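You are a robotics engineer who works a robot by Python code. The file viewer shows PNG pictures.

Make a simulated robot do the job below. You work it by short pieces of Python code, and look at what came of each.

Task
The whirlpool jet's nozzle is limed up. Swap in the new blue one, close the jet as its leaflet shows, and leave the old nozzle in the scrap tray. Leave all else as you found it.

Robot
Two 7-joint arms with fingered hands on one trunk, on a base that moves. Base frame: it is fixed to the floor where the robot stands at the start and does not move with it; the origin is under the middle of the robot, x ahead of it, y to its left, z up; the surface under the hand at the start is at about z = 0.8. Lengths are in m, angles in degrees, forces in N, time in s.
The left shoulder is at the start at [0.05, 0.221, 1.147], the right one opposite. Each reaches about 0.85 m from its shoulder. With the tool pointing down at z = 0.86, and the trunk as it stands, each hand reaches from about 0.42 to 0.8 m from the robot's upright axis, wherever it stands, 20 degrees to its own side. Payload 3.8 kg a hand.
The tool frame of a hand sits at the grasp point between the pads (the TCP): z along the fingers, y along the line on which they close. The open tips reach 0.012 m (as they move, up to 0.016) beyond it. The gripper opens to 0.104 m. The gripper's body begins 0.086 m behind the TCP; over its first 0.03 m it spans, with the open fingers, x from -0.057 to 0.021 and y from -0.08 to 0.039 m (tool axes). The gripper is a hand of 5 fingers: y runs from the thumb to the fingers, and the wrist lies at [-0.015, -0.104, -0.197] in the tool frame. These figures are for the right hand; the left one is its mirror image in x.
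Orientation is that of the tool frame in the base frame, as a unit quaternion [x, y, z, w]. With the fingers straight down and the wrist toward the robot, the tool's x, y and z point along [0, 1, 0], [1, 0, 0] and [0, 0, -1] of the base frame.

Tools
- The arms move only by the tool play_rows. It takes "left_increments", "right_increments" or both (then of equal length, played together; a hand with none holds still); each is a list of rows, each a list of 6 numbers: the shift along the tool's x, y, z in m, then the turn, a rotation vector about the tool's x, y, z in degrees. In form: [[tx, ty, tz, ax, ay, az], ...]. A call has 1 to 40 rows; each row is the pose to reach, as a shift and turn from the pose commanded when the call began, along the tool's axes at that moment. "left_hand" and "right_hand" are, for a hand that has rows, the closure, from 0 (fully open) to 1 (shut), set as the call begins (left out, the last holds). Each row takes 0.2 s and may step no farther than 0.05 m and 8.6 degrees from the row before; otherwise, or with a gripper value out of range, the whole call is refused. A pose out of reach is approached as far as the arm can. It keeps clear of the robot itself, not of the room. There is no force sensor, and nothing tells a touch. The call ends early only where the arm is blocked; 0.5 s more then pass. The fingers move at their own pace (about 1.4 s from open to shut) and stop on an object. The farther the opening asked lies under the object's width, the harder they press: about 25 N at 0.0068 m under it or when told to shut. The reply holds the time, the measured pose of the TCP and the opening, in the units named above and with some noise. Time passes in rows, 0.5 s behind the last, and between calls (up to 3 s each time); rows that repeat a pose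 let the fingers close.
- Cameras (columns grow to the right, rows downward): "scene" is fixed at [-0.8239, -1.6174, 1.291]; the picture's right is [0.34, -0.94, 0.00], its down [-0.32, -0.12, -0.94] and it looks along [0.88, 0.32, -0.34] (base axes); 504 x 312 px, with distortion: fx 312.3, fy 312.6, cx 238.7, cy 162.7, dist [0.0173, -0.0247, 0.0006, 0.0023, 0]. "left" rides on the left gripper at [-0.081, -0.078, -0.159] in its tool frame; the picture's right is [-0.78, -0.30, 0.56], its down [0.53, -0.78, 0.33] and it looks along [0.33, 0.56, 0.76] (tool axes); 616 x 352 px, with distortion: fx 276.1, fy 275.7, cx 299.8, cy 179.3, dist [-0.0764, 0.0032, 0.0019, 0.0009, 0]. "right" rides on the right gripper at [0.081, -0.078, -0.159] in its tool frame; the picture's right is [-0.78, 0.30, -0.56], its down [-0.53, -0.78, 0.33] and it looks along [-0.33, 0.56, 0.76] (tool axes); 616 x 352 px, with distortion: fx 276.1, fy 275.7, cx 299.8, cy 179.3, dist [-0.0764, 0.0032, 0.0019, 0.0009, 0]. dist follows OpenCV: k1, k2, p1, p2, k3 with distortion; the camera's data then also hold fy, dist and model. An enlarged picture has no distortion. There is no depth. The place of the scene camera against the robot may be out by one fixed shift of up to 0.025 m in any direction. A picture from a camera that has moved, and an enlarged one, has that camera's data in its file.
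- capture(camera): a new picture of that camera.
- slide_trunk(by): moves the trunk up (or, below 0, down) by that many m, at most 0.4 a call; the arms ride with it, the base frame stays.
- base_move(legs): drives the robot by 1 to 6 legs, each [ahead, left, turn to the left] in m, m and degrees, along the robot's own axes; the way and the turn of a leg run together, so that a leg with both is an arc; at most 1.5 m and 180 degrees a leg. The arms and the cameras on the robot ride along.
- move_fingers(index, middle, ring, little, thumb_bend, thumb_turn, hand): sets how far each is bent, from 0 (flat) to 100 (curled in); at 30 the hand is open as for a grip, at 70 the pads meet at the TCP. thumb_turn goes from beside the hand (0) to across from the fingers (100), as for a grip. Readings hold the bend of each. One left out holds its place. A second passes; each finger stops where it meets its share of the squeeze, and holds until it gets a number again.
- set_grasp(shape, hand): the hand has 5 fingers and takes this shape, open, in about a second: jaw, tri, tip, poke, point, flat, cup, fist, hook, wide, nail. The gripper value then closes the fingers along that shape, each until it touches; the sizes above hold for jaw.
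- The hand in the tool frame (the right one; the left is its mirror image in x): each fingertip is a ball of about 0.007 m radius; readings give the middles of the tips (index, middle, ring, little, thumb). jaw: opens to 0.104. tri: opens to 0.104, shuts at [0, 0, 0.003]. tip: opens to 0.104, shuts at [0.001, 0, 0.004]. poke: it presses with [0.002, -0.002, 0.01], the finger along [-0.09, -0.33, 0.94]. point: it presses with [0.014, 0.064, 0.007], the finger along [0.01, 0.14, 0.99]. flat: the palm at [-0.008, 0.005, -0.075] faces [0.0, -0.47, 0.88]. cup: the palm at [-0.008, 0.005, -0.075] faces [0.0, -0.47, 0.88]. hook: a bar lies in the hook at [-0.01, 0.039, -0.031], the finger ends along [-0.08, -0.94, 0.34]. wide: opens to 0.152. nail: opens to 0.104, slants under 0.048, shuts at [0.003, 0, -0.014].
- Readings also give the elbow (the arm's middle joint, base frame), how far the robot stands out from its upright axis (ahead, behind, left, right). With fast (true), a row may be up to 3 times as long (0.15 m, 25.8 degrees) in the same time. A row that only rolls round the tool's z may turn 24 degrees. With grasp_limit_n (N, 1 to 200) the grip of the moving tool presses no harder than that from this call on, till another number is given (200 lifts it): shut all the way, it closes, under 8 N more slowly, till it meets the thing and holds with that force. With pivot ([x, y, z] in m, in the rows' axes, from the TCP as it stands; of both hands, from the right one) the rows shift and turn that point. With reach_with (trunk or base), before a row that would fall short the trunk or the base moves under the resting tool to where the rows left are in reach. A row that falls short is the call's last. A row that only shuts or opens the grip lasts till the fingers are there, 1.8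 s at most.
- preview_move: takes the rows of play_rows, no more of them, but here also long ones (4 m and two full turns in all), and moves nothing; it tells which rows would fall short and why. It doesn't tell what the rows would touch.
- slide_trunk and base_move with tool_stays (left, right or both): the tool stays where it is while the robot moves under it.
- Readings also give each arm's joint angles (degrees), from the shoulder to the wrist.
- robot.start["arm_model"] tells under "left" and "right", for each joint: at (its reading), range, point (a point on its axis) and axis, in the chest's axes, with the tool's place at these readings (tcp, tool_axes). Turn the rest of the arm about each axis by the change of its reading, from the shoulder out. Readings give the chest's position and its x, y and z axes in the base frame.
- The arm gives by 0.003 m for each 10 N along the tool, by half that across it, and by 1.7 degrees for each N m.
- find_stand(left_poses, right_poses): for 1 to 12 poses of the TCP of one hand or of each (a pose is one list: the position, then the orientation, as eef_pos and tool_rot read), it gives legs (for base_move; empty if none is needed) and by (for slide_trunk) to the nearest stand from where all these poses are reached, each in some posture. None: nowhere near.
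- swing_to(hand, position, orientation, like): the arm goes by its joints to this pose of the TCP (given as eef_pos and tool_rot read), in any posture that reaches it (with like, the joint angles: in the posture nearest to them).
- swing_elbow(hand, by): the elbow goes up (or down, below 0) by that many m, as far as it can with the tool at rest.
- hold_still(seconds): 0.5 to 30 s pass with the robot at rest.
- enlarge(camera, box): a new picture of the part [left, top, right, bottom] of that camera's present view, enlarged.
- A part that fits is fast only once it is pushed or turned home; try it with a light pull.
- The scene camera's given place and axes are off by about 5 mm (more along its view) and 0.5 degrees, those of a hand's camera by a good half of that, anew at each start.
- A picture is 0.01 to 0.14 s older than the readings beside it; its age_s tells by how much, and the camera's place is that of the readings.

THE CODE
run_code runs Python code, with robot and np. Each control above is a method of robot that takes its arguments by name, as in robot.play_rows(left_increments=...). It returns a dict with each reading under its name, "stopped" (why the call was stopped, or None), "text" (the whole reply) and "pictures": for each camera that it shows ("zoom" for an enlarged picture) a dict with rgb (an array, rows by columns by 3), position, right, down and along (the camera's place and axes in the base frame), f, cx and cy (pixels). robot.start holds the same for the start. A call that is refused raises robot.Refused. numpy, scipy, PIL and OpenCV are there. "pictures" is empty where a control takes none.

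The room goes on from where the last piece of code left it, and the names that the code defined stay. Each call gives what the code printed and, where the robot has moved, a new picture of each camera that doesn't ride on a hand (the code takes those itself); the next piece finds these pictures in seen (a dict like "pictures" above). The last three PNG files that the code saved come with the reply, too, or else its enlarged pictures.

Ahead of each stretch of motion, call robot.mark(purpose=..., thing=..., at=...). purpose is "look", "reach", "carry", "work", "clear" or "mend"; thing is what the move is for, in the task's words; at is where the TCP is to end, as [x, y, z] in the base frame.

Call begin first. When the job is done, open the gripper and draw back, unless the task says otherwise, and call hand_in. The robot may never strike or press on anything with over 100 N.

Request:
begin()

```text
The code runs in /workdir/runs/start0.
time: 0.0
left_eef_pos: [0.5105, 0.1844, 0.9663]
left_tool_rot: [0.708, 0.707, 0.0, 0.0]
left_opening: 0.1039
left_shape: jaw
left_bend: [30.0, 30.0, 30.0, 30.0, 30.0, 97.0]
left_fingertips: [[-0.0055, 0.0577, 0.0024], [0.0109, 0.058, 0.0033], [0.0279, 0.0603, 0.0004], [0.0437, 0.0578, -0.0191], [0.0001, -0.059, 0.002]]
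left_joint angles: [36.6, 12.6, -9.8, 121.6, 11.5, -110.5, 15.9]
left_elbow: [0.2128, 0.2802, 0.9092]
right_eef_pos: [0.4803, -0.2459, 0.9175]
right_tool_rot: [0.708, 0.706, 0.0, 0.0]
right_opening: 0.1036
right_shape: jaw
right_bend: [30.0, 30.0, 30.0, 30.0, 30.0, 97.0]
right_fingertips: [[0.0061, 0.0579, 0.0026], [-0.0105, 0.0589, 0.0044], [-0.0278, 0.059, -0.0002], [-0.0436, 0.0567, -0.0188], [0.0005, -0.0586, 0.0023]]
right_joint angles: [22.5, 30.0, -4.0, 127.5, 26.0, -99.1, 20.9]
right_elbow: [0.1429, -0.3654, 0.9101]
trunk travel left (down, up): [-0.225, 0.231]
robot x, y, heading: [0.0, 0.0013, -0.2]
stands out: [0.586, 0.316, 0.339, 0.437]
chest position: [0.0117, -0.0006, 1.153]
chest axes: [[0.99, 0.0, -0.1411], [0.0, 1.0, 0.0], [0.1411, 0.0, 0.99]]
at 0 s; pictures: scene
```

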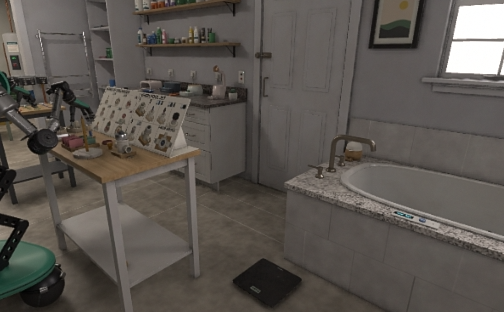

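```python
from PIL import Image
print(robot.start.keys())
print(robot.start["arm_model"])
def save(p,name):
    Image.fromarray(p['rgb']).save(name)
r=robot.enlarge(camera='scene',box=[40,70,210,180]); save(r['pictures']['zoom'],'z1.png'); print(r['text'])
for c in ['left','right']:
    r=robot.capture(camera=c); p=r['pictures'][c]; save(p,c+'.png'); print({k:v for k,v in p.items() if k!='rgb'})
```

```text
dict_keys(['stopped', 'text', 'time', 'left_eef_pos', 'left_tool_rot', 'left_opening', 'left_shape', 'left_bend', 'left_fingertips', 'left_joint angles', 'left_elbow', 'right_eef_pos', 'right_tool_rot', 'right_opening', 'right_shape', 'right_bend', 'right_fingertips', 'right_joint angles', 'right_elbow', 'trunk travel left (down, up)', 'robot x, y, heading', 'stands out', 'chest position', 'chest axes', 'pictures', 'arm_model'])
{'left': {'at': [36.6, 12.56, -9.85, 121.61, 11.49, -110.52, 15.87], 'range': [[-66.0, 170.0], [-23.0, 147.0], [-147.0, 147.0], [2.0, 144.0], [-164.0, 164.0], [-115.0, 115.0], [-172.0, 172.0]], 'point': [[0.0397, 0.1521, 0.0002], [0.0397, 0.2211, 0.0002], [0.0907, 0.2402, -0.0684], [0.2337, 0.2797, -0.2121], [0.3017, 0.2557, -0.1302], [0.3881, 0.1986, 0.0673], [0.427, 0.1986, 0.0285]], 'axis': [[0.0, -1.0, 0.0], [0.8027, 0.0, 0.5964], [-0.5821, -0.2174, 0.7835], [-0.0096, -0.9617, -0.274], [-0.3874, 0.2561, -0.8856], [-0.1931, -0.9619, -0.1938], [-0.7085, 0.0001, 0.7057]], 'slides': [False, False, False, False, False, False, False], 'tcp': [0.5193, 0.1835, -0.1132], 'tool_axes': [[0.0001, 1.0, 0.0], [0.99, -0.0001, 0.1412], [0.1412, 0.0, -0.99]]}, 'right': {'at': [22.5, 29.97, -3.97, 127.52, 26.04, -99.08, 20.86], 'range': [[-66.0, 170.0], [-23.0, 147.0], [-147.0, 147.0], [2.0, 144.0], [-164.0, 164.0], [-115.0, 115.0], [-172.0, 172.0]], 'point':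 [[0.0397, -0.1521, 0.0002], [0.0397, -0.2211, 0.0002], [0.0688, -0.2648, -0.0699], [0.1642, -0.3652, -0.2231], [0.2454, -0.3389, -0.1553], [0.3658, -0.2604, 0.0153], [0.4047, -0.2604, -0.0235]], 'axis': [[0.0, -1.0, 0.0], [-0.9238, 0.0, -0.3828], [0.3316, -0.4995, -0.8003], [-0.1268, -0.8642, 0.4869], [0.5395, 0.3518, 0.7649], [0.2515, -0.9344, 0.2524], [0.7083, 0.0, -0.7059]], 'slides': [False, False, False, False, False, False, False], 'tcp': [0.497, -0.2454, -0.1653], 'tool_axes': [[-0.0001, 1.0, -0.0001], [0.99, 0.0001, 0.1408], [0.1408, -0.0001, -0.99]]}}
2.84 times; it has an f, cx and cy of its own
{'position': array([0.4302, 0.1028, 1.1248]), 'right': array([-0.2962, -0.7768, -0.5558]), 'down': array([-0.7768,  0.5345, -0.333 ]), 'along': array([ 0.5557,  0.3331, -0.7617]), 'f': 276.1, 'cx': 299.8, 'cy': 179.3, 'fy': 275.7, 'dist': array([-0.0764,  0.0032,  0.0019,  0.0009,  0.    ]), 'model': 'radial', 'age_s': 0.027}
{'position': array([ 0.4013, -0.1642,  1.0781]), 'right': array([ 0.2975, -0.7756,  0.5567]), 'down': array([-0.7765, -0.5358, -0.3316]), 'along': array([ 0.5555, -0.3336, -0.7617]), 'f': 276.1, 'cx': 299.8, 'cy': 179.3, 'fy': 275.7, 'dist': array([-0.0764,  0.0032,  0.0019,  0.0009,  0.    ]), 'model': 'radial', 'age_s': 0.04}
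at 0 s; pictures: z1.png, left.png, right.png
```

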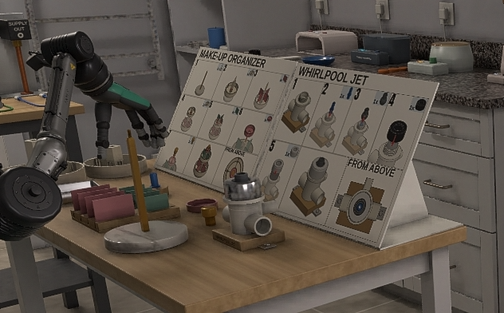

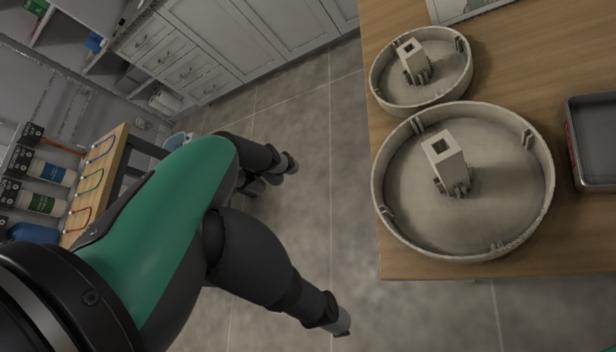

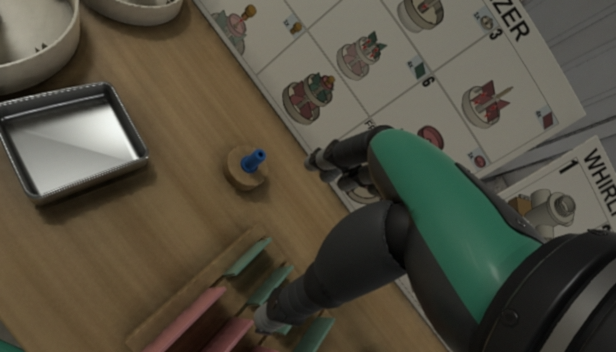

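```python
def zoom(cam,box,name,scale=2):
    r=robot.enlarge(camera=cam,box=box); p=r['pictures']['zoom']
    im=Image.fromarray(p['rgb']); im=im.resize((int(im.width*scale),int(im.height*scale)),Image.LANCZOS); im.save(name); return p
Z1=zoom('scene',[130,88,195,128],'z1.png')
Z2=zoom('scene',[125,118,190,158],'z2.png')
Z3=zoom('scene',[90,120,155,161],'z3.png')
print({k:v for k,v in Z3.items() if k!='rgb'})
```

```text
{'position': array([-0.8239, -1.6174,  1.291 ]), 'right': array([ 0.3383, -0.9411,  0.    ]), 'down': array([-0.3221, -0.1158, -0.9396]), 'along': array([ 0.8842,  0.3178, -0.3423]), 'f': 2383.9, 'cx': 1139.6, 'cy': 325.4, 'age_s': 0.029}
at 0 s; pictures: z1.png, z2.png, z3.png
```

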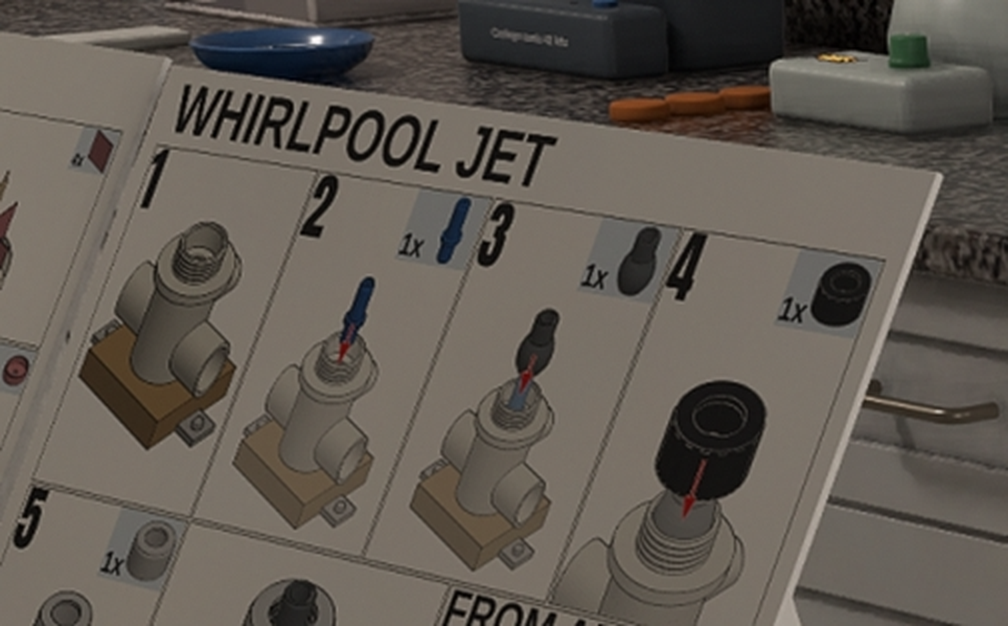

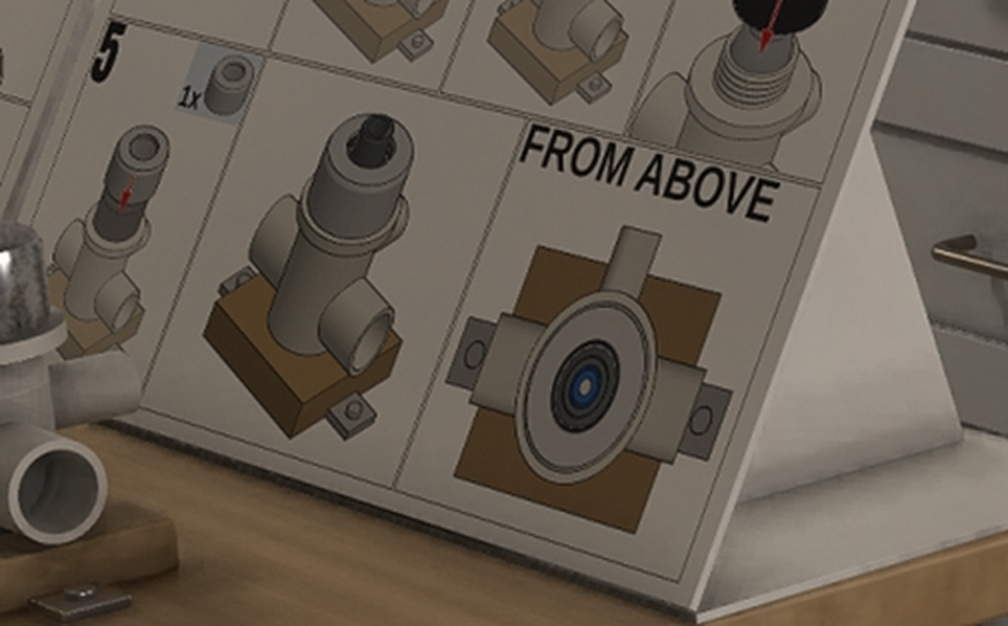

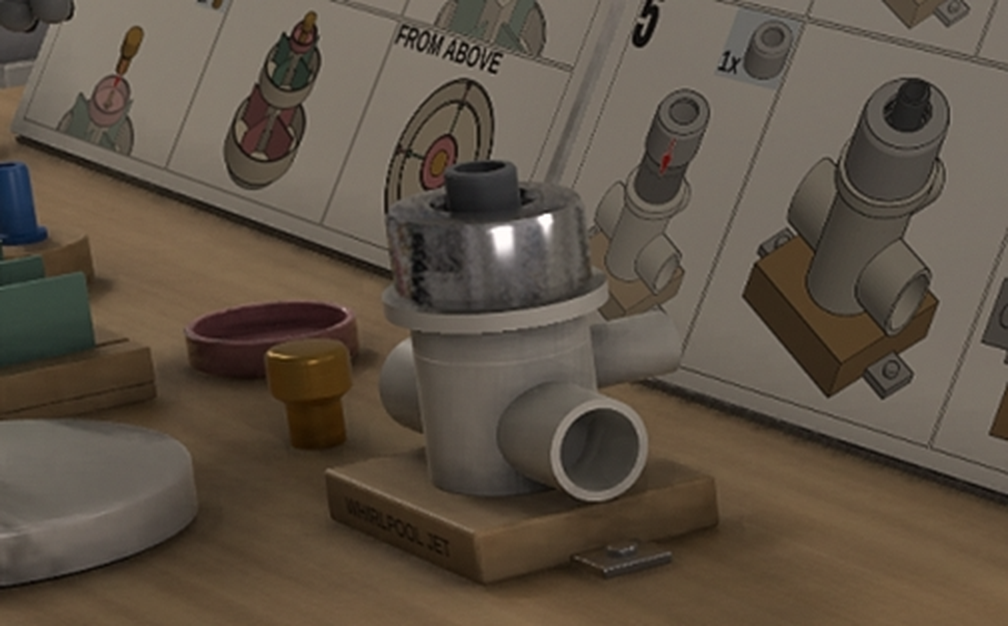

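```python
Z4=zoom('scene',[45,118,129,170],'z1.png')
Z5=zoom('right',[180,110,320,220],'z2.png')
Z6=zoom('right',[0,60,200,220],'z3.png')
```

```text
at 0 s; pictures: z1.png, z2.png, z3.png
```

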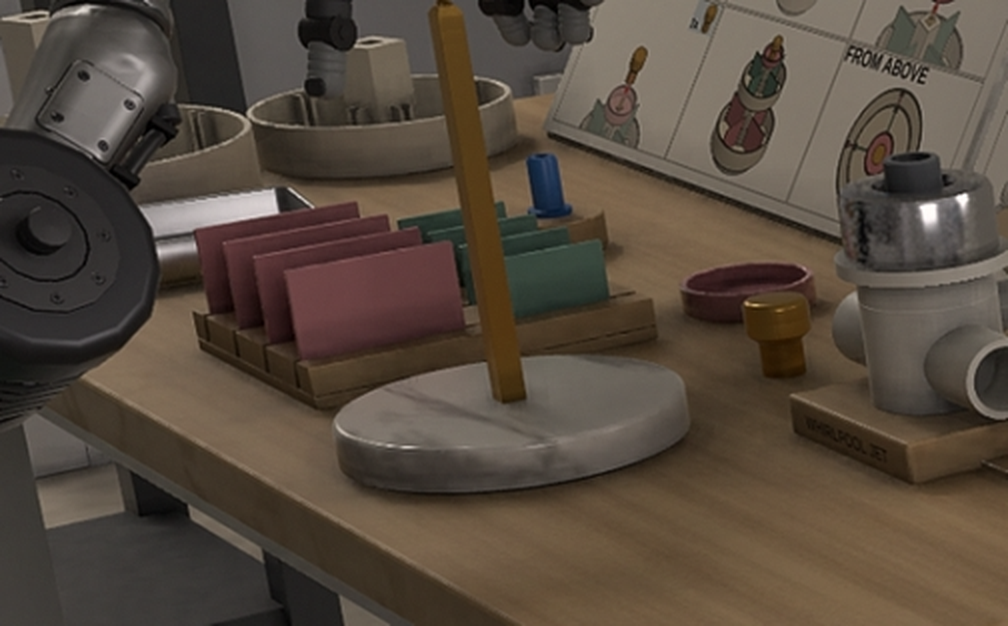

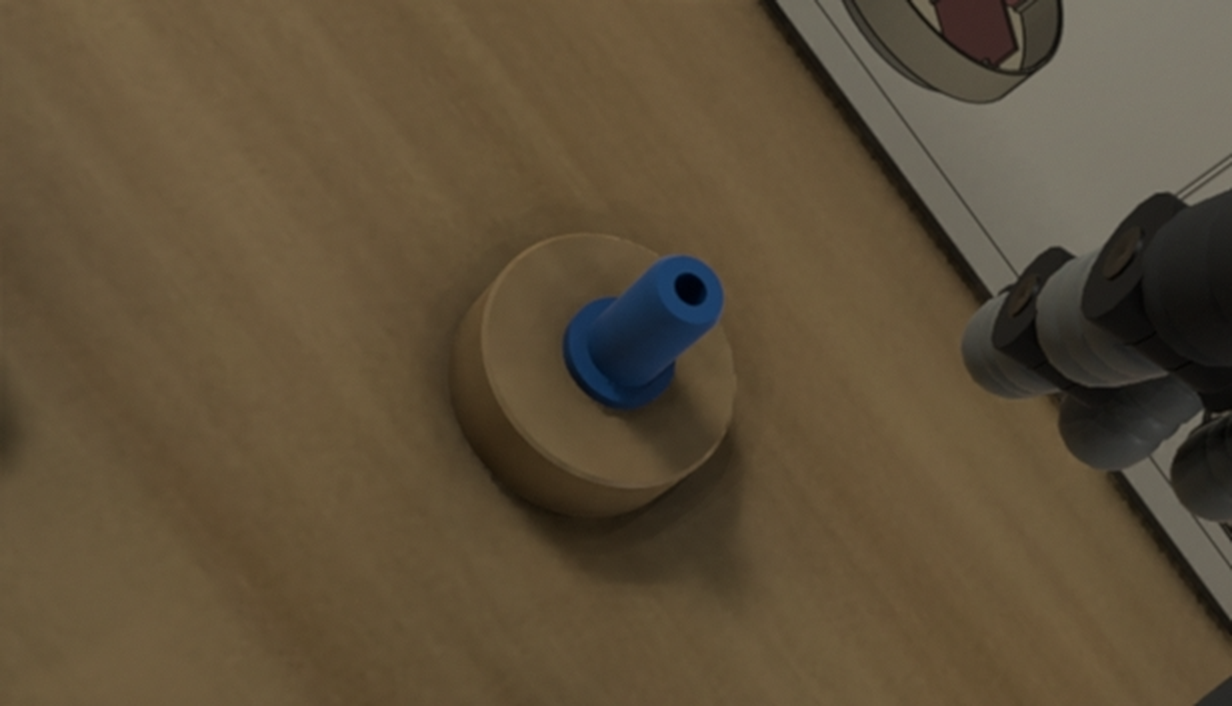

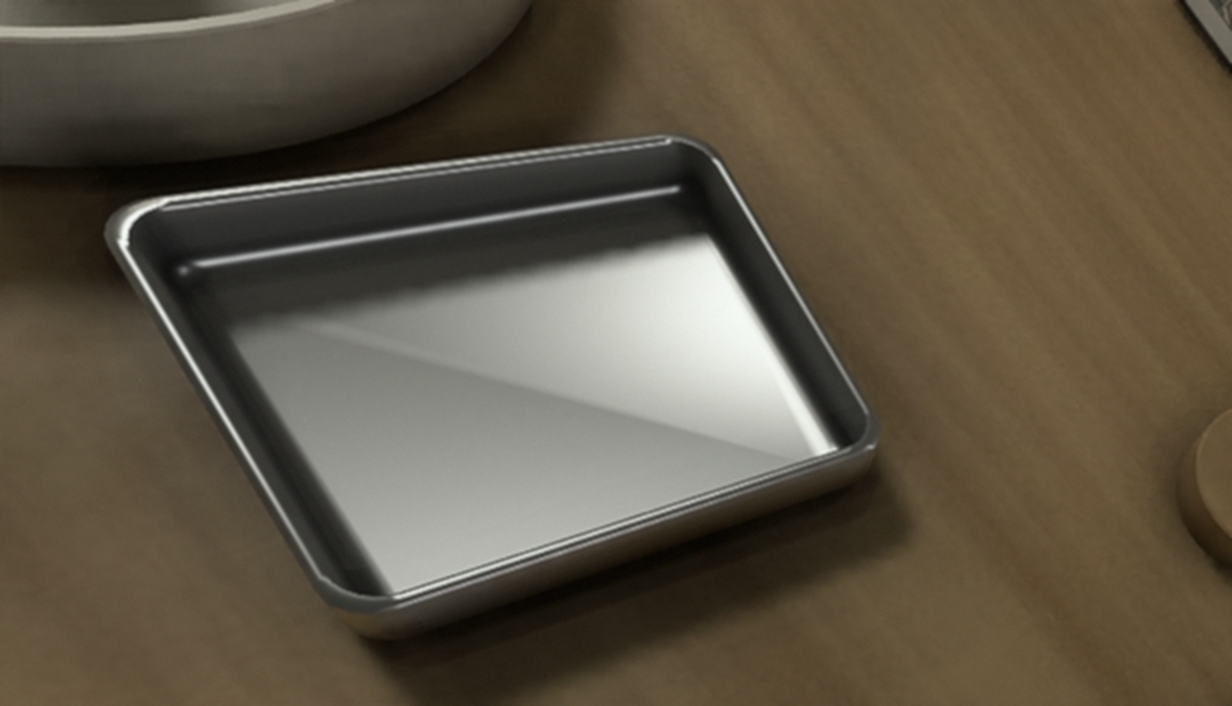

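```python
import cv2
from scipy.spatial.transform import Rotation as Rot
np.set_printoptions(precision=4,suppress=True)
def ray(p,u,v,s=1):
    # s: scale of the saved picture
    if s!=1: u=(u+0.5)/s-0.5; v=(v+0.5)/s-0.5
    fy=p.get('fy',p['f'])
    if 'dist' in p and p['dist'] is not None:
        K=np.array([[p['f'],0,p['cx']],[0,fy,p['cy']],[0,0,1]])
        x,y=cv2.undistortPoints(np.array([[[u,v]]],float),K,np.array(p['dist'],float))[0,0]
    else: x=(u-p['cx'])/p['f']; y=(v-p['cy'])/fy
    d=x*np.array(p['right'])+y*np.array(p['down'])+np.array(p['along'])
    return np.array(p['position'],float),d/np.linalg.norm(d)
def onz(p,u,v,z,s=1):
    o,d=ray(p,u,v,s); return o+d*(z-o[2])/d[2]
def tri(rays):
    A=np.zeros((3,3));b=np.zeros(3)
    for o,d in rays:
        M=np.eye(3)-np.outer(d,d);A+=M;b+=M@o
    X=np.linalg.solve(A,b)
    return X,[np.linalg.norm(np.cross(X-o,d)) for o,d in rays]
def proj(p,X,s=1):
    X=np.atleast_2d(X)-np.array(p['position'])
    c=np.stack([X@p['right'],X@p['down'],X@p['along']],1)
    fy=p.get('fy',p['f'])
    K=np.array([[p['f'],0,p['cx']],[0,fy,p['cy']],[0,0,1]])
    dist=np.array(p['dist'],float) if p.get('dist') is not None else np.zeros(5)
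    uv=cv2.projectPoints(c,np.zeros(3),np.zeros(3),K,dist)[0][:,0]
    return (uv+0.5)*s-0.5
print('nozzle top',tri([ray(Z4,541,156,2),ray(Z5,689,289,2)]))
print('nozzle flange',tri([ray(Z4,550,210,2),ray(Z5,620,350,2)]))
for nm,(u,v) in dict(trayA=(110,215),trayB=(700,140),trayC=(875,440),trayD=(345,610)).items(): print(nm,onz(Z6,u,v,0.82,2))
print('holder',onz(Z5,590,410,0.8,2))
for nm,(u,v) in dict(b1=(484,583),b2=(718,525),b3=(329,518),knob=(318,440),dish=(272,355)).items(): print(nm,onz(Z3,u,v,0.8,2))
for nm,(u,v) in dict(marble=(512,445),marbleL=(340,465),marbleR=(688,425),rack1=(318,408),rack2=(655,340),rack3=(200,348),edge1=(513,625),edge2=(80,375)).items(): print(nm,onz(Z4,u,v,0.8,2))
print('leaflet',onz(Z2,697,612,0.8,2),onz(Z2,140,412,0.8,2))
```

```text
nozzle top (array([ 0.556 , -0.2078,  0.8486]), [np.float64(0.009550822712935522), np.float64(0.009550822712935508)])
nozzle flange (array([ 0.5567, -0.2077,  0.8211]), [np.float64(0.009777373294382068), np.float64(0.009777373294382047)])
trayA [ 0.4773 -0.0096  0.82  ]
trayB [ 0.5559 -0.0575  0.82  ]
trayC [ 0.5136 -0.1266  0.82  ]
trayD [ 0.4355 -0.0792  0.82  ]
holder [ 0.5658 -0.2178  0.8   ]
b1 [ 0.313  -0.6112  0.8   ]
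b2 [ 0.3857 -0.6442  0.8   ]
b3 [ 0.3488 -0.5204  0.8   ]
knob [ 0.4161 -0.4577  0.8   ]
dish [ 0.4935 -0.37    0.8   ]
marble [ 0.2967 -0.4226  0.8   ]
marbleL [ 0.2532 -0.3765  0.8   ]
marbleR [ 0.3422 -0.4718  0.8   ]
rack1 [ 0.3076 -0.3076  0.8   ]
rack2 [ 0.4346 -0.3699  0.8   ]
rack3 [ 0.3563 -0.188   0.8   ]
edge1 [ 0.1368 -0.5788  0.8   ]
edge2 [ 0.3083 -0.1723  0.8   ]
leaflet [ 0.4034 -0.8237  0.8   ] [ 0.5254 -0.5232  0.8   ]
at 0 s; pictures: none, as the robot has not moved
```

```python
Za=zoom('scene',[55,90,125,133],'z1.png')
Zb=zoom('scene',[0,60,240,312],'z2.png')
Zc=zoom('left',[340,0,616,300],'z3.png')
def pose(r,h):
    return np.array(r[h+'_eef_pos']),Rot.from_quat(r[h+'_tool_rot'])
S=robot.start
for h in ['left','right']:
    p,R=pose(S,h); T=p+R.apply(np.array(S[h+'_fingertips'])); print(h,T,proj(Za,T,2))
```

```text
left [[0.5682 0.1788 0.9639]
 [0.5685 0.1952 0.963 ]
 [0.5708 0.2122 0.9659]
 [0.5684 0.228  0.9854]
 [0.4515 0.1846 0.9643]] [[-215.4725  229.6317]
 [-242.6282  229.4014]
 [-268.3577  219.4779]
 [-310.8277  172.672 ]
 [-486.5887  274.2506]]
right [[ 0.5382 -0.24    0.9149]
 [ 0.5392 -0.2566  0.9131]
 [ 0.5392 -0.2739  0.9177]
 [ 0.5369 -0.2897  0.9363]
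 [ 0.4217 -0.2452  0.9152]] [[526.3398 427.4898]
 [562.2365 434.5418]
 [595.4563 426.1449]
 [615.8085 383.123 ]
 [300.5286 490.3791]]
at 0 s; pictures: z1.png, z2.png, z3.png
```

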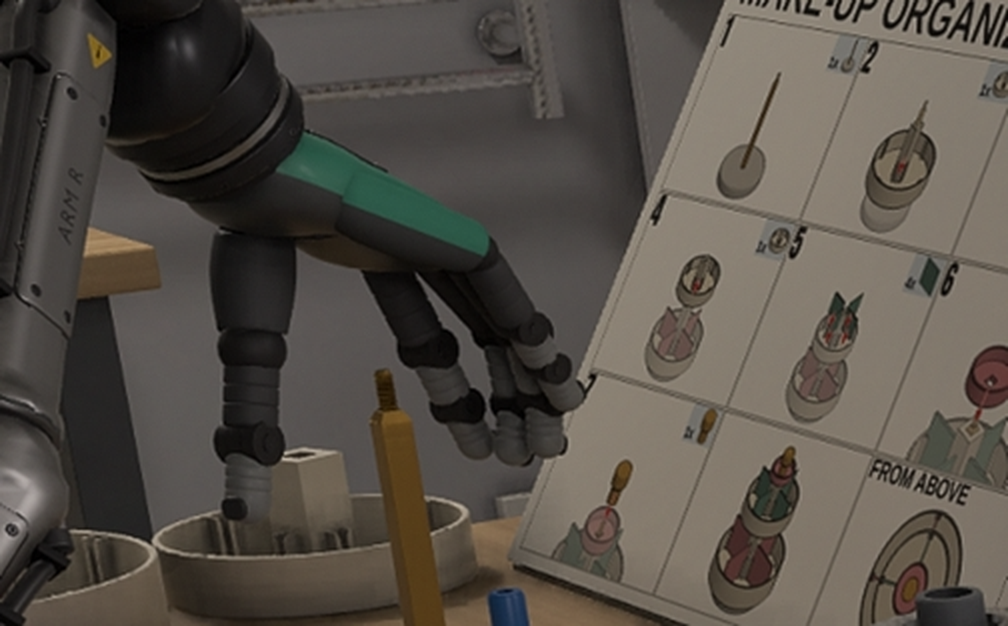

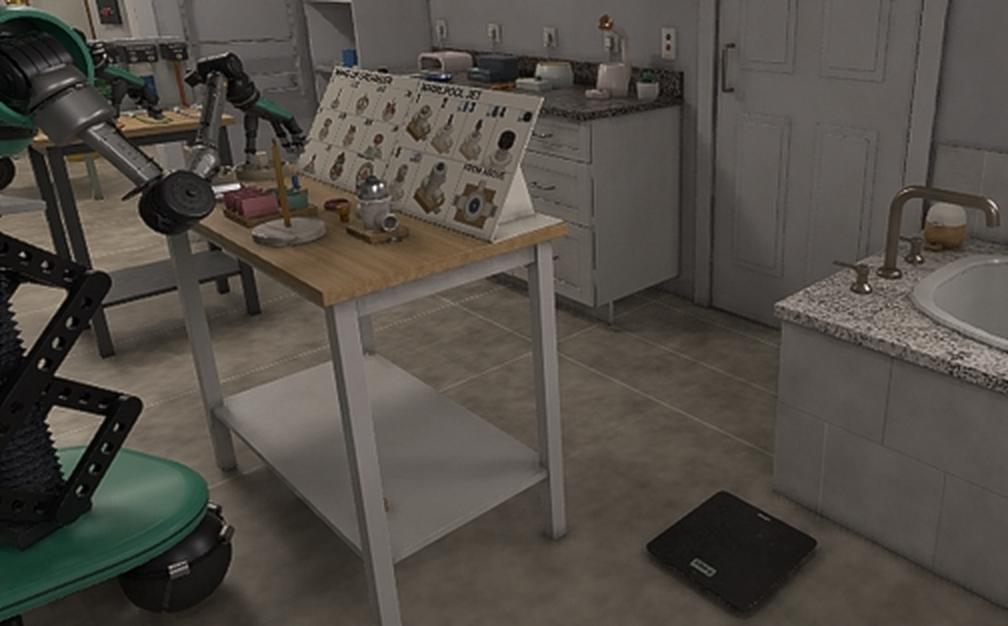

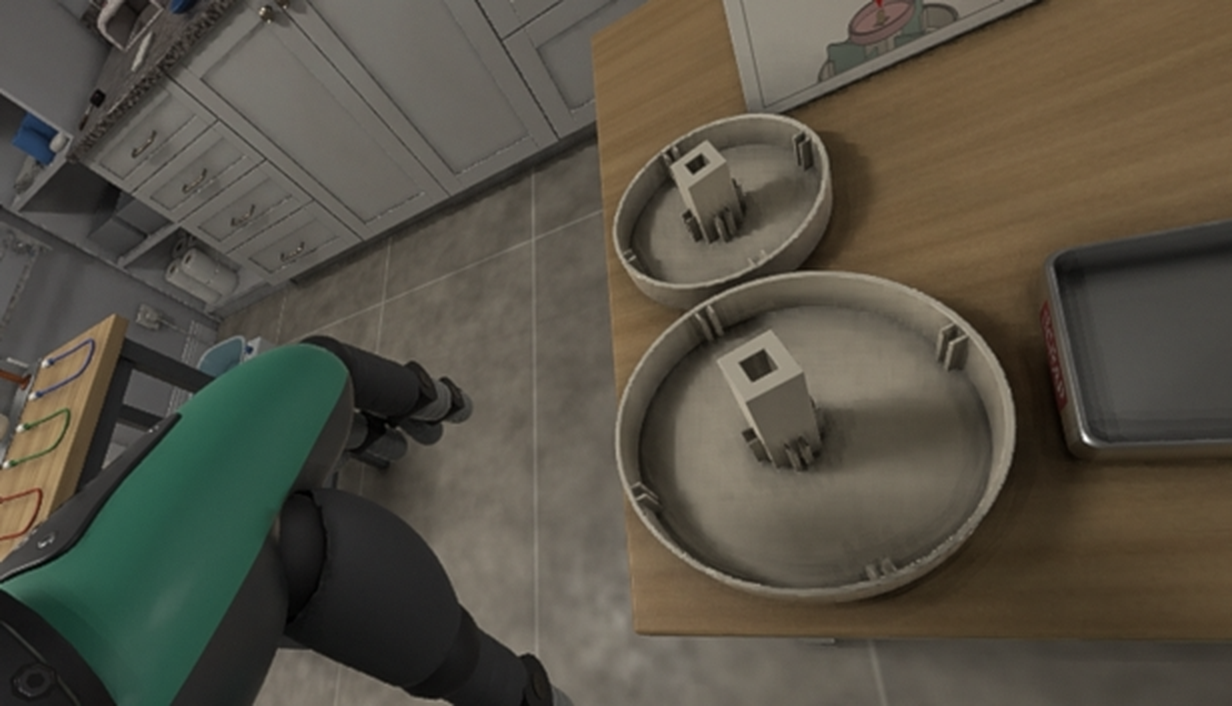

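```python
p,R=pose(S,'right'); T=p+R.apply(np.array(S['right_fingertips']))
obs=[(478,444),(513,450),(548,441),(570,396),(252,505)]
offs=[]
for X,(u,v) in zip(T,obs):
    o,d=ray(Za,u,v,2); e=(X-o)-d*((X-o)@d); offs.append(e)
SH=np.mean(offs,0); print(np.array(offs),SH)
def sc(p):
    q=dict(p); q['position']=np.array([-0.8239,-1.6174,1.291])+SH; return q
print('nozzle top',tri([ray(sc(Z4),541,156,2),ray(Z5,689,289,2)]))
print('nozzle flange',tri([ray(sc(Z4),550,210,2),ray(Z5,620,350,2)]))
print('table corner L',onz(Zc,637,633,0.8,2),onz(Zc,1232,640,0.8,2),onz(Zc,593,40,0.8,2))
print('leaflet corner',tri([ray(sc(Za),508,562,2),ray(Zc,747,112,2)]))
print('post top',tri([ray(sc(Za),301,453,2),ray(Zc,697,162,2)]))
for nm,(u,v) in dict(b1=(484,583),b2=(718,525),b3=(329,518),knob=(318,440),dish=(272,355)).items(): print(nm,onz(sc(Z3),u,v,0.8,2))
for nm,(u,v) in dict(marble=(512,445),marbleL=(340,465),marbleR=(688,425),rack1=(318,408),rack2=(655,340),rack3=(200,348),edge1=(513,625),edge2=(80,375)).items(): print(nm,onz(sc(Z4),u,v,0.8,2))
print('leaflet',onz(sc(Z2),697,612,0.8,2),onz(sc(Z2),140,412,0.8,2))
print('table corners',onz(sc(Zb),326,293,0.8,2),onz(sc(Zb),567,224,0.8,2))
```

```text
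[[ 0.0137 -0.012   0.0047]
 [ 0.0137 -0.0123  0.0043]
 [ 0.0131 -0.0119  0.0041]
 [ 0.0124 -0.0116  0.0035]
 [ 0.013  -0.0106  0.0035]] [ 0.0132 -0.0117  0.004 ]
nozzle top (array([ 0.5662, -0.213 ,  0.847 ]), [np.float64(0.0012519393036832347), np.float64(0.0012519393036828819)])
nozzle flange (array([ 0.5664, -0.2129,  0.8198]), [np.float64(0.0013013024968104208), np.float64(0.001301302496810392)])
table corner L [0.4864 0.1952 0.8   ] [ 0.4005 -0.0034  0.8   ] [ 0.9618 -0.0086  0.8   ]
leaflet corner (array([ 0.7495, -0.0331,  0.8055]), [np.float64(0.006017707051199193), np.float64(0.006017707051199274)])
post top (array([0.6937, 0.023 , 0.8593]), [np.float64(0.0009535694605757761), np.float64(0.0009535694605759443)])
b1 [ 0.3355 -0.6146  0.8   ]
b2 [ 0.4088 -0.6479  0.8   ]
b3 [ 0.3716 -0.5231  0.8   ]
knob [ 0.4394 -0.4599  0.8   ]
dish [ 0.5175 -0.3715  0.8   ]
marble [ 0.3191 -0.4246  0.8   ]
marbleL [ 0.2752 -0.3781  0.8   ]
marbleR [ 0.365  -0.4741  0.8   ]
rack1 [ 0.33   -0.3085  0.8   ]
rack2 [ 0.4581 -0.3713  0.8   ]
rack3 [ 0.3792 -0.188   0.8   ]
edge1 [ 0.1579 -0.582   0.8   ]
edge2 [ 0.3307 -0.1722  0.8   ]
leaflet [ 0.4266 -0.8289  0.8   ] [ 0.5497 -0.5259  0.8   ]
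table corners [ 0.108  -0.7082  0.8   ] [ 0.5799 -0.9151  0.8   ]
at 0 s; pictures: none, as the robot has not moved
```

```python
def onvert(p,u,v,xy,s=2):
    o,d=ray(p,u,v,s); t=((np.array(xy)-o[:2])@d[:2])/(d[:2]@d[:2]); return o+t*d
JET=np.array([0.390,-0.5855])
for nm,(u,v) in dict(necktop=(481,168),neckL=(445,172),neckR=(517,168),coverL=(387,220),coverR=(584,205),coverbotL=(398,295),coverbotR=(592,275),flL=(384,300),flR=(608,285)).items(): print(nm,onvert(sc(Z3),u,v,JET))
print('rod top',onvert(sc(Za),383,372,(0.319,-0.4246)))
AM=S['arm_model']
def fk(h,q):
    m=AM[h]; Rm=np.eye(3); t=np.zeros(3); pts=[];axs=[]
    for i in range(7):
        a=np.array(m['axis'][i]); a=a/np.linalg.norm(a); P=np.array(m['point'][i])
        pts.append(Rm@P+t); axs.append(Rm@a)
        Ri=Rot.from_rotvec(a*np.radians(q[i]-m['at'][i])).as_matrix()
        t=Rm@(P-Ri@P)+t; Rm=Rm@Ri
    return Rm@np.array(m['tcp'])+t, Rm@np.array(m['tool_axes']).T, np.array(pts),np.array(axs)
def ik(h,p,Rt,q0,cp,cR,marg=4,it=60):
    pc=cR.T@(p-cp); Rc=cR.T@Rt; q=np.array(q0,float); rg=np.array(AM[h]['range']); lo=rg[:,0]+marg; hi=rg[:,1]-marg
    for k in range(it):
        x,Rx,P,A=fk(h,q); e=np.r_[pc-x,0.3*Rot.from_matrix(Rc@Rx.T).as_rotvec()]
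        if np.linalg.norm(e)<3e-4: break
        J=np.r_[np.cross(A,x-P).T,0.3*A.T]
        w=np.ones(7)
        for _ in range(3):
            Jw=J*w; dq=w*(Jw.T@np.linalg.solve(Jw@Jw.T+1e-4*np.eye(6),e))
            bad=((q<=lo+1e-6)&(dq<0))|((q>=hi-1e-6)&(dq>0))
            if not bad.any(): break
            w[bad]=0
        dq=np.degrees(dq); dq*=min(1,10/max(1e-9,abs(dq).max())); q=np.clip(q+dq,lo,hi)
    return q,np.linalg.norm(e),(cR@P.T).T+cp
def Rdown(yaw):  # yaw of tool y from base x
    return (Rot.from_euler('z',yaw,degrees=True)*Rot.from_matrix(np.array([[0,1,0],[1,0,0],[0,0,-1.]]).T)).as_matrix()
cR=np.array(S['chest axes']).T; cp=np.array(S['chest position'])
def segd(X,a,b):
    t=np.clip((X-a)@(b-a)/((b-a)@(b-a)),0,1); return np.linalg.norm(a+t*(b-a)-X)
ROD=np.array([0.319,-0.4246,0.97])
for dz in [0,0.1,0.16,0.22]:
    print('dz',dz)
    for sgn in [1,-1]:
        q=np.array(AM['right']['at']);
        for s in np.linspace(0,1,6):
            q,e,P=ik('right',np.array([0.48,-0.246,0.92])*(1-s)+s*np.r_[JET,0.91],Rdown(-45*s),q,cp+[0,0,dz],cR)
        for yaw in np.arange(-45,-45+sgn*200,sgn*15):
            q,e,P=ik('right',np.r_[JET,0.91],Rdown(yaw),q,cp+[0,0,dz],cR)
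            if e>2e-3: break
            last=(yaw,q.round(0),P[3].round(3),round(segd(ROD,P[3],P[5]),3))
            if yaw==-45 and sgn==1: print('  mid',last)
        print('  ',last)
```

```text
necktop [ 0.391  -0.5867  0.9188]
neckL [ 0.3839 -0.5785  0.9185]
neckR [ 0.398  -0.5949  0.9179]
coverL [ 0.371  -0.5644  0.9047]
coverR [ 0.4099 -0.6094  0.904 ]
coverbotL [ 0.3711 -0.5645  0.88  ]
coverbotR [ 0.4098 -0.6092  0.8807]
flL [ 0.3681 -0.5614  0.8788]
flR [ 0.4126 -0.6127  0.8769]
rod top [ 0.3215 -0.427   0.9968]
dz 0
  mid (np.int64(-45), array([  3.,  37.,  42., 112.,  25., -93.,  20.]), array([ 0.054, -0.413,  0.925]), np.float64(0.138))
   (np.int64(135), array([ 117.,   61., -143.,   40.,  134., -111., -164.]), array([ 0.208, -0.468,  1.176]), np.float64(0.212))
   (np.int64(-225), array([ 108.,   28.,  121.,   40., -134., -111.,  163.]), array([ 0.297, -0.38 ,  1.175]), np.float64(0.19))
dz 0.1
  mid (np.int64(-45), array([ -7.,  35.,  37., 107.,  24., -76.,  25.]), array([ 0.012, -0.402,  1.019]), np.float64(0.158))
   (np.int64(135), array([  79.,   57.,  -88.,   26.,  106., -111., -167.]), array([ 0.224, -0.452,  1.189]), np.float64(0.214))
   (np.int64(-225), array([  86.,   31.,  110.,   26., -106., -111.,  167.]), array([ 0.28 , -0.396,  1.189]), np.float64(0.201))
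dz 0.16
  mid (np.int64(-45), array([-10.,  34.,  32., 101.,  22., -66.,  28.]), array([ 0.002, -0.398,  1.078]), np.float64(0.165))
   (np.int64(90), array([  52.,   54.,  -17.,   22.,   77., -104., -134.]), array([ 0.196, -0.452,  1.197]), np.float64(0.23))
   (np.int64(-195), array([  66.,   24.,   65.,   29.,  -65., -111.,  143.]), array([ 0.274, -0.366,  1.182]), np.float64(0.19))
dz 0.22
  mid (np.int64(-45), array([-10.,  34.,  26.,  93.,  20., -56.,  31.]), array([ 0.003, -0.394,  1.135]), np.float64(0.168))
   (np.int64(60), array([  28.,   54.,   -3.,   35.,   90.,  -84., -109.]), array([ 0.137, -0.457,  1.215]), np.float64(0.252))
   (np.int64(-180), array([  58.,   29.,   35.,   19.,  -34., -103.,  141.]), array([ 0.255, -0.377,  1.225]), np.float64(0.21))
at 0 s; pictures: none, as the robot has not moved
```

```python
from scipy.spatial.transform import Slerp
from scipy.interpolate import CubicSpline
ST={}
def show(r,full=False):
    p,R=pose(r,'right'); M=R.as_matrix()
    yaw=np.degrees(np.arctan2(M[1,1],M[0,1]))
    print('t',r['time'],'stop',r['stopped'],'p',p,'yaw %.1f'%yaw,'zaxis',M[:,2].round(3),'open',r['right_opening'],'bend',r['right_bend'])
    print('   q',r['right_joint angles'],'elbow',r['right_elbow'])
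    if full: print('   tips',r['right_fingertips'],'chest',r['chest position'])
    ST['r']=r
robot.mark(purpose='reach',thing="whirlpool jet's chrome cover",at=[0.39,-0.5855,0.893])
r=robot.slide_trunk(by=0.10); print(r['text'])
r=robot.set_grasp(shape='tri',hand='right'); show(r,True)
```

```text
time: 1.8
left_eef_pos: [0.5103, 0.1837, 1.0662]
left_tool_rot: [0.708, 0.707, -0.001, -0.001]
left_opening: 0.1039
left_shape: jaw
left_bend: [30.0, 30.0, 30.0, 30.0, 30.0, 97.0]
left_fingertips: [[-0.0055, 0.0577, 0.0024], [0.0109, 0.058, 0.0033], [0.0279, 0.0603, 0.0004], [0.0437, 0.0578, -0.0191], [0.0001, -0.059, 0.002]]
left_joint angles: [34.4, 13.0, -10.8, 115.4, 12.2, -107.2, 15.9]
left_elbow: [0.196, 0.2787, 1.0221]
right_eef_pos: [0.4799, -0.2445, 1.0175]
right_tool_rot: [0.707, 0.707, -0.002, -0.002]
right_opening: 0.1036
right_shape: jaw
right_bend: [30.0, 30.0, 30.0, 30.0, 30.0, 97.0]
right_fingertips: [[0.0061, 0.0579, 0.0026], [-0.0105, 0.0589, 0.0044], [-0.0278, 0.059, -0.0002], [-0.0436, 0.0567, -0.0188], [0.0005, -0.0586, 0.0023]]
right_joint angles: [21.7, 30.9, -7.4, 121.4, 26.6, -96.5, 21.4]
right_elbow: [0.1347, -0.3679, 1.0206]
trunk travel left (down, up): [-0.325, 0.131]
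robot x, y, heading: [0.0, 0.0013, -0.2]
stands out: [0.587, 0.316, 0.342, 0.441]
chest position: [-0.0158, 0.001, 1.2512]
chest axes: [[0.9988, 0.0, -0.0494], [0.0, 1.0, 0.0], [0.0494, 0.0, 0.9988]]
t 2.7 stop None p [ 0.4796 -0.2444  1.0181] yaw 0.0 zaxis [-0.004  0.001 -1.   ] open 0.102 bend [31.0, 30.0, 94.0, 93.0, 30.0, 97.0]
   q [21.7, 30.9, -7.4, 121.5, 26.6, -96.5, 21.4] elbow [0.1347, -0.3679, 1.0206]
   tips [[0.0084, 0.0583, 0.0022], [-0.0088, 0.0589, 0.0042], [-0.0253, -0.0075, -0.0525], [-0.0372, -0.0098, -0.0575], [0.0002, -0.059, 0.0022]] chest [-0.016, 0.0007, 1.2518]
at 3 s; pictures: scene
```

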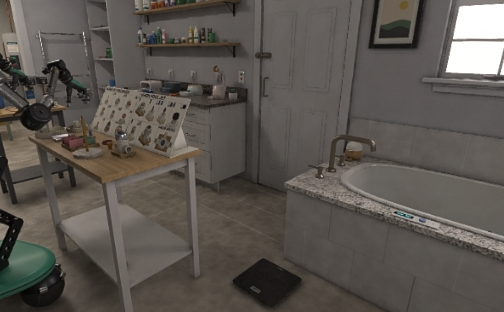

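```python
def RD(yaw): return Rot.from_matrix(Rdown(yaw))
CMD={'p':np.array([0.4797,-0.2444,1.0178]),'R':pose(r,'right')[1]}
def mkrows(poses):
    p0,R0=CMD['p'],CMD['R']
    return [list(map(float,np.r_[R0.inv().apply(p-p0),np.degrees((R0.inv()*Rr).as_rotvec())])) for p,Rr in poses]
def play(poses,hand=None,lim=None,quiet=False):
    kw={'right_increments':mkrows(poses)}
    if hand is not None: kw['right_hand']=float(hand)
    if lim is not None: kw['grasp_limit_n']=lim
    r=robot.play_rows(**kw)
    if r['stopped'] is None: CMD['p'],CMD['R']=np.array(poses[-1][0],float),poses[-1][1]
    else:
        CMD['p'],CMD['R']=pose(r,'right'); print('STOPPED',r['text'])
    if not quiet:
        show(r); p,R=pose(r,'right'); print('   err mm',((p-CMD['p'])*1000).round(1),'deg',np.degrees((R*CMD['R'].inv()).as_rotvec()).round(2))
    ST['r']=r
    return r
def path(pts,R1=None,vmax=0.035,amax=7.0,nmin=2,rs=(0,1)):
    # smooth path from the commanded pose through pts, eased at both ends
    P=np.array([CMD['p']]+[np.array(x,float) for x in pts]); R0=CMD['R']; R1=R0 if R1 is None else R1
    d=np.r_[0,np.cumsum(np.linalg.norm(np.diff(P,axis=0),axis=1)+1e-9)]
    if len(P)>2:
        from scipy.interpolate import PchipInterpolator
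        f=PchipInterpolator(d/d[-1],P)
    else: f=lambda s:P[0]+(P[1]-P[0])*s
    rv=(R1*R0.inv()).as_rotvec()
    for n in range(nmin,41):
        u=np.arange(0,n+1)/n; s=0.35*u+0.65*(3*u**2-2*u**3)
        ps=np.array([f(x) for x in s]); sr=np.clip((s-rs[0])/(rs[1]-rs[0]),0,1)
        if np.linalg.norm(np.diff(ps,axis=0),axis=1).max()<=vmax and np.degrees(np.linalg.norm(rv))*np.diff(sr).max()<=amax: break
    return [(ps[i],Rot.from_rotvec(rv*sr[i])*R0) for i in range(1,n+1)]
def hold(n): return [(CMD['p'].copy(),CMD['R'])]*n
def cap(name,cam='right',scale=2):
    p=robot.capture(camera=cam)['pictures'][cam]
    im=Image.fromarray(p['rgb']); im.resize((im.width*scale,im.height*scale),Image.LANCZOS).save(name); return p
def boxat(cam,X,w):
    p=robot.capture(camera=cam)['pictures'][cam]
    if cam=='scene': p=sc(p)
    u,v=proj(p,np.array(X))[0]; H,W=p['rgb'].shape[:2]; h=w*H/W
    l=int(round(np.clip(u-w/2,0,W-w))); t=int(round(np.clip(v-h/2,0,H-h)))
    return [l,t,int(l+w),int(round(t+h))]
def zat(cam,X,w,name,scale=2):
    p=zoom(cam,boxat(cam,X,w),name,scale); p=sc(p) if cam=='scene' else p
    p=dict(p); p['tcp']=pose(ST['r'],'right'); return p
ps=path([(0.455,-0.43,1.02),(0.39,-0.5855,0.965)],RD(-50))
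pv=robot.preview_move(right_increments=mkrows(ps)); print(pv['text'])
```

```text
every row is in reach
right fingertips at the last pose, as now bent (base frame): [[0.434, -0.626, 0.963], [0.421, -0.638, 0.962], [0.366, -0.597, 1.019], [0.356, -0.603, 1.023], [0.352, -0.541, 0.964]]
at 3 s; pictures: scene
```

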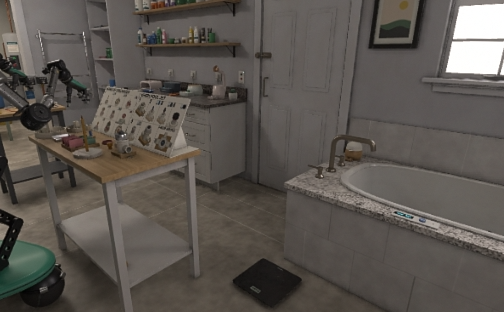

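```python
r=play(ps)
A1=cap('a.png')
A2=zat('right',[0.39,-0.5855,0.89],170,'b.png')
A3=zat('scene',[0.39,-0.5855,0.92],84,'c.png')
```

```text
t 6.0 stop None p [ 0.391  -0.5863  0.9658] yaw -49.8 zaxis [ 0.004 -0.001 -1.   ] open 0.102 bend [31.0, 30.0, 95.0, 96.0, 30.0, 97.0]
   q [-1.0, 35.9, 34.1, 106.0, 18.3, -86.3, 27.3] elbow [0.0342, -0.4047, 1.0244]
   err mm [ 1.  -0.8  0.8] deg [-0.03 -0.25  0.24]
at 6 s; pictures: scene, a.png, b.png, c.png
```

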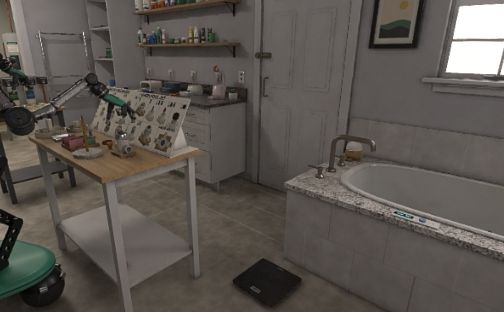

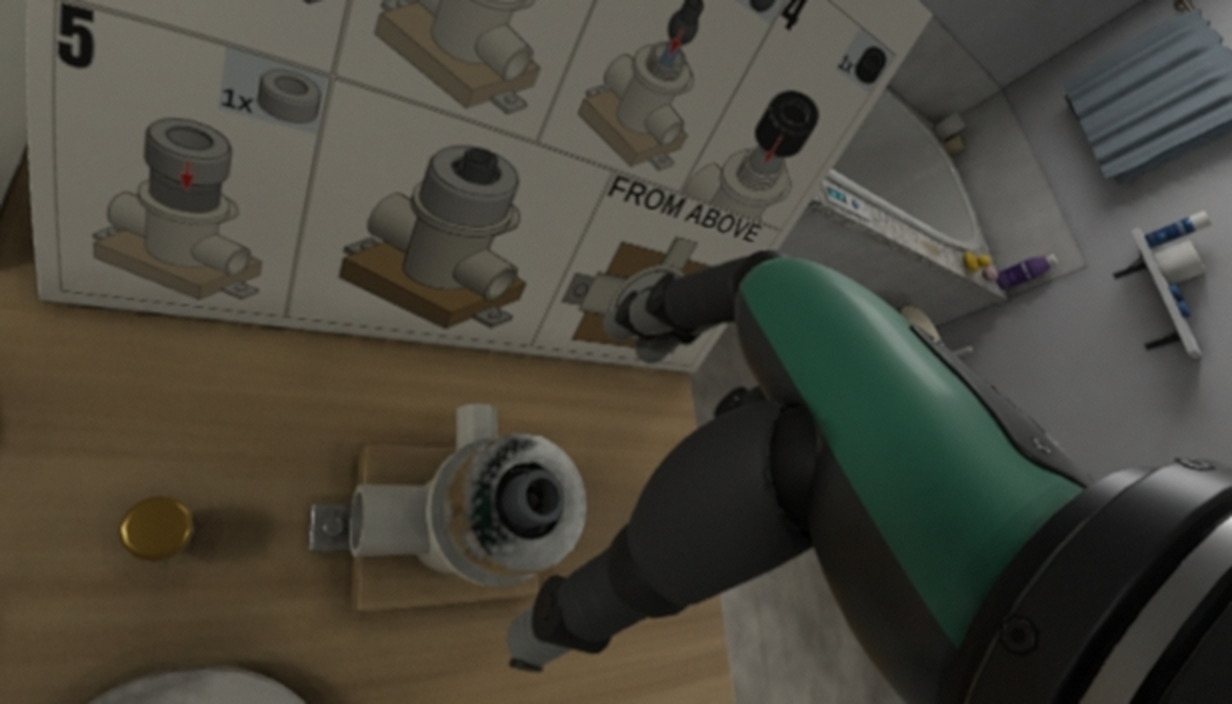

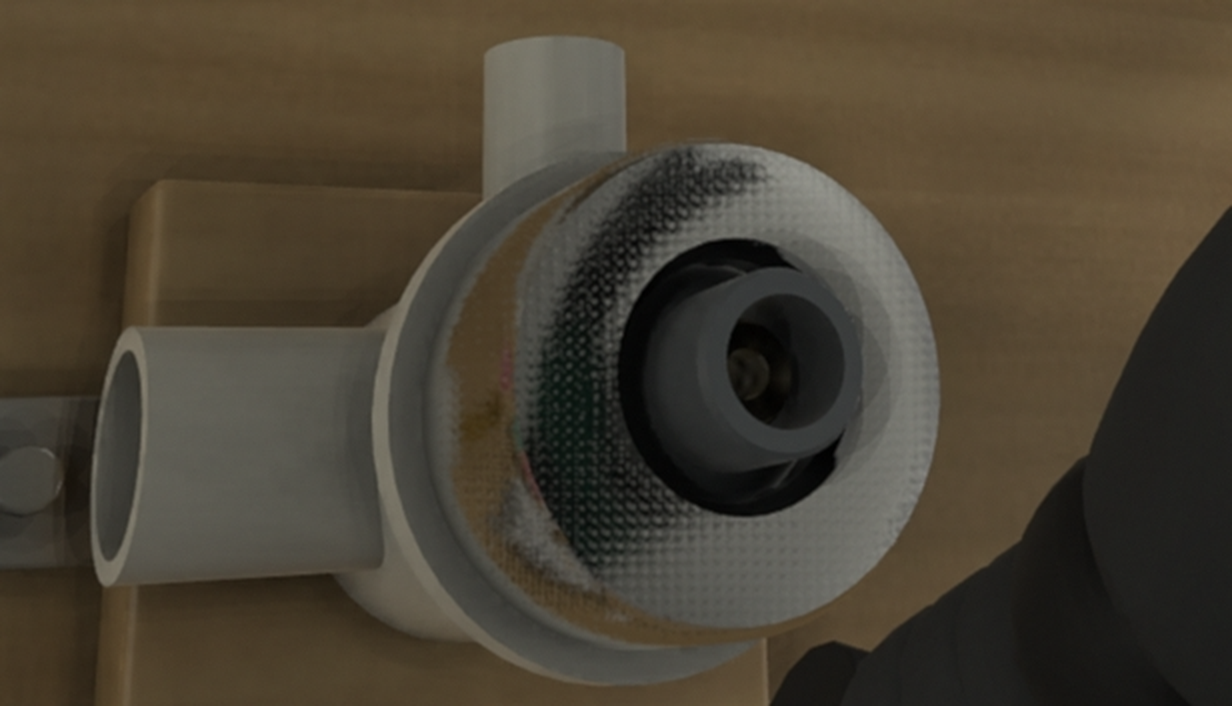

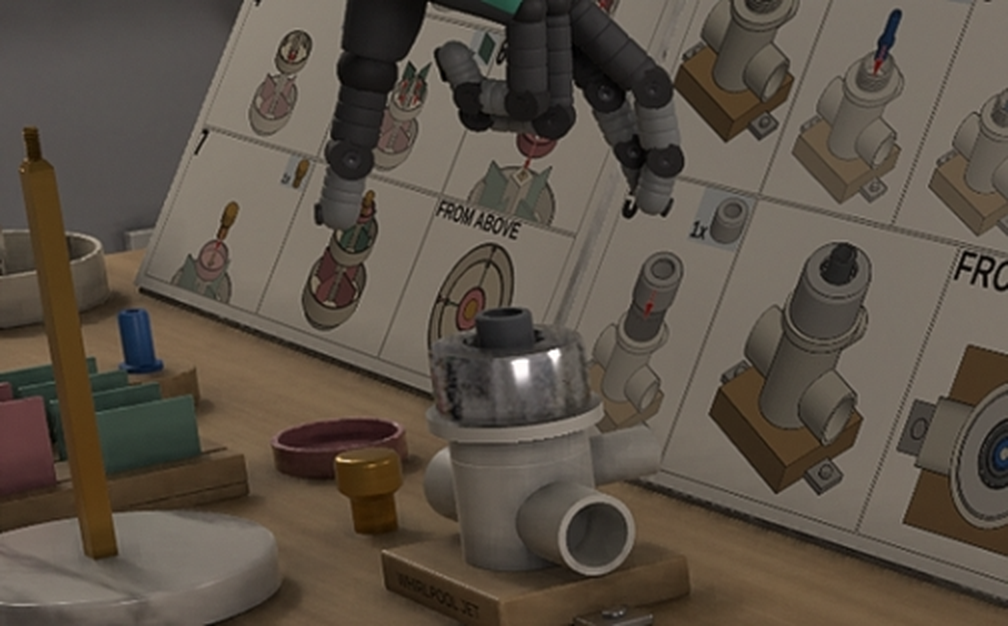

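```python
print('neck',tri([ray(A2,786,361,2),ray(A3,504,315,2)]))
p,R=pose(ST['r'],'right'); T=p+R.apply(np.array(ST['r']['right_fingertips']))
print(proj(A3,T,2)); print(proj(A1,T,2))
def circ(c,rad,n=90):
    a=np.linspace(0,2*np.pi,n); return np.c_[c[0]+rad*np.cos(a),c[1]+rad*np.sin(a),np.full(n,c[2])]
def over(p,name,circles=[],pts=[],scale=2,gain=1.0):
    im=cv2.resize(np.clip(p['rgb']*gain,0,255).astype(np.uint8),None,fx=scale,fy=scale,interpolation=cv2.INTER_CUBIC)
    for c,rad in circles:
        for u,v in proj(p,circ(c,rad),scale): cv2.circle(im,(int(round(u)),int(round(v))),1,(0,255,0),-1)
    for X in pts:
        u,v=proj(p,np.array(X),scale)[0]; cv2.drawMarker(im,(int(round(u)),int(round(v))),(255,0,0),cv2.MARKER_CROSS,10,1)
    Image.fromarray(im).save(name)
def fitc(p,uv,z,s=2):
    X=np.array([onz(p,u,v,z,s) for u,v in uv])[:,:2]
    A=np.c_[2*X,np.ones(len(X))]; sol=np.linalg.lstsq(A,(X**2).sum(1),rcond=None)[0]
    c=sol[:2]; rad=np.sqrt(sol[2]+c@c); return c,rad,np.abs(np.linalg.norm(X-c,axis=1)-rad).max()
print('neck hole',fitc(A2,[(726,361),(786,294),(846,361),(786,429)],0.918))
print('cover hole',fitc(A2,[(619,375),(742,239),(742,516),(660,275),(660,478),(825,470)],0.907))
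print('flange',fitc(A2,[(373,420),(400,305),(480,203),(420,575),(500,655),(620,685),(720,665)],0.877))
B1=zat('right',T[4],60,'b.png'); B2=zat('right',T[0],60,'c.png')
over(B1,'b.png',pts=[T[4]]); over(B2,'c.png',pts=[T[0],T[1]])
```

```text
neck (array([ 0.3829, -0.591 ,  0.9194]), [np.float64(0.0021932992289733716), np.float64(0.0021932992289734592)])
[[639.2227 189.1384]
 [643.4749 202.5698]
 [450.9704  75.2465]
 [443.4142  62.2176]
 [330.9288 216.5846]]
[[614.1906 320.3518]
 [643.5201 344.1055]
 [759.8543 480.9445]
 [802.3828 499.07  ]
 [523.7736 630.0637]]
neck hole (array([ 0.3813, -0.5901]), np.float64(0.007933729313704466), np.float64(0.00010004140675888042))
cover hole (array([ 0.3814, -0.5898]), np.float64(0.01628956847083792), np.float64(0.00032410512523967094))
flange (array([ 0.3814, -0.5888]), np.float64(0.03458965189853391), np.float64(0.00038393013309179214))
at 6 s; pictures: b.png, c.png
```

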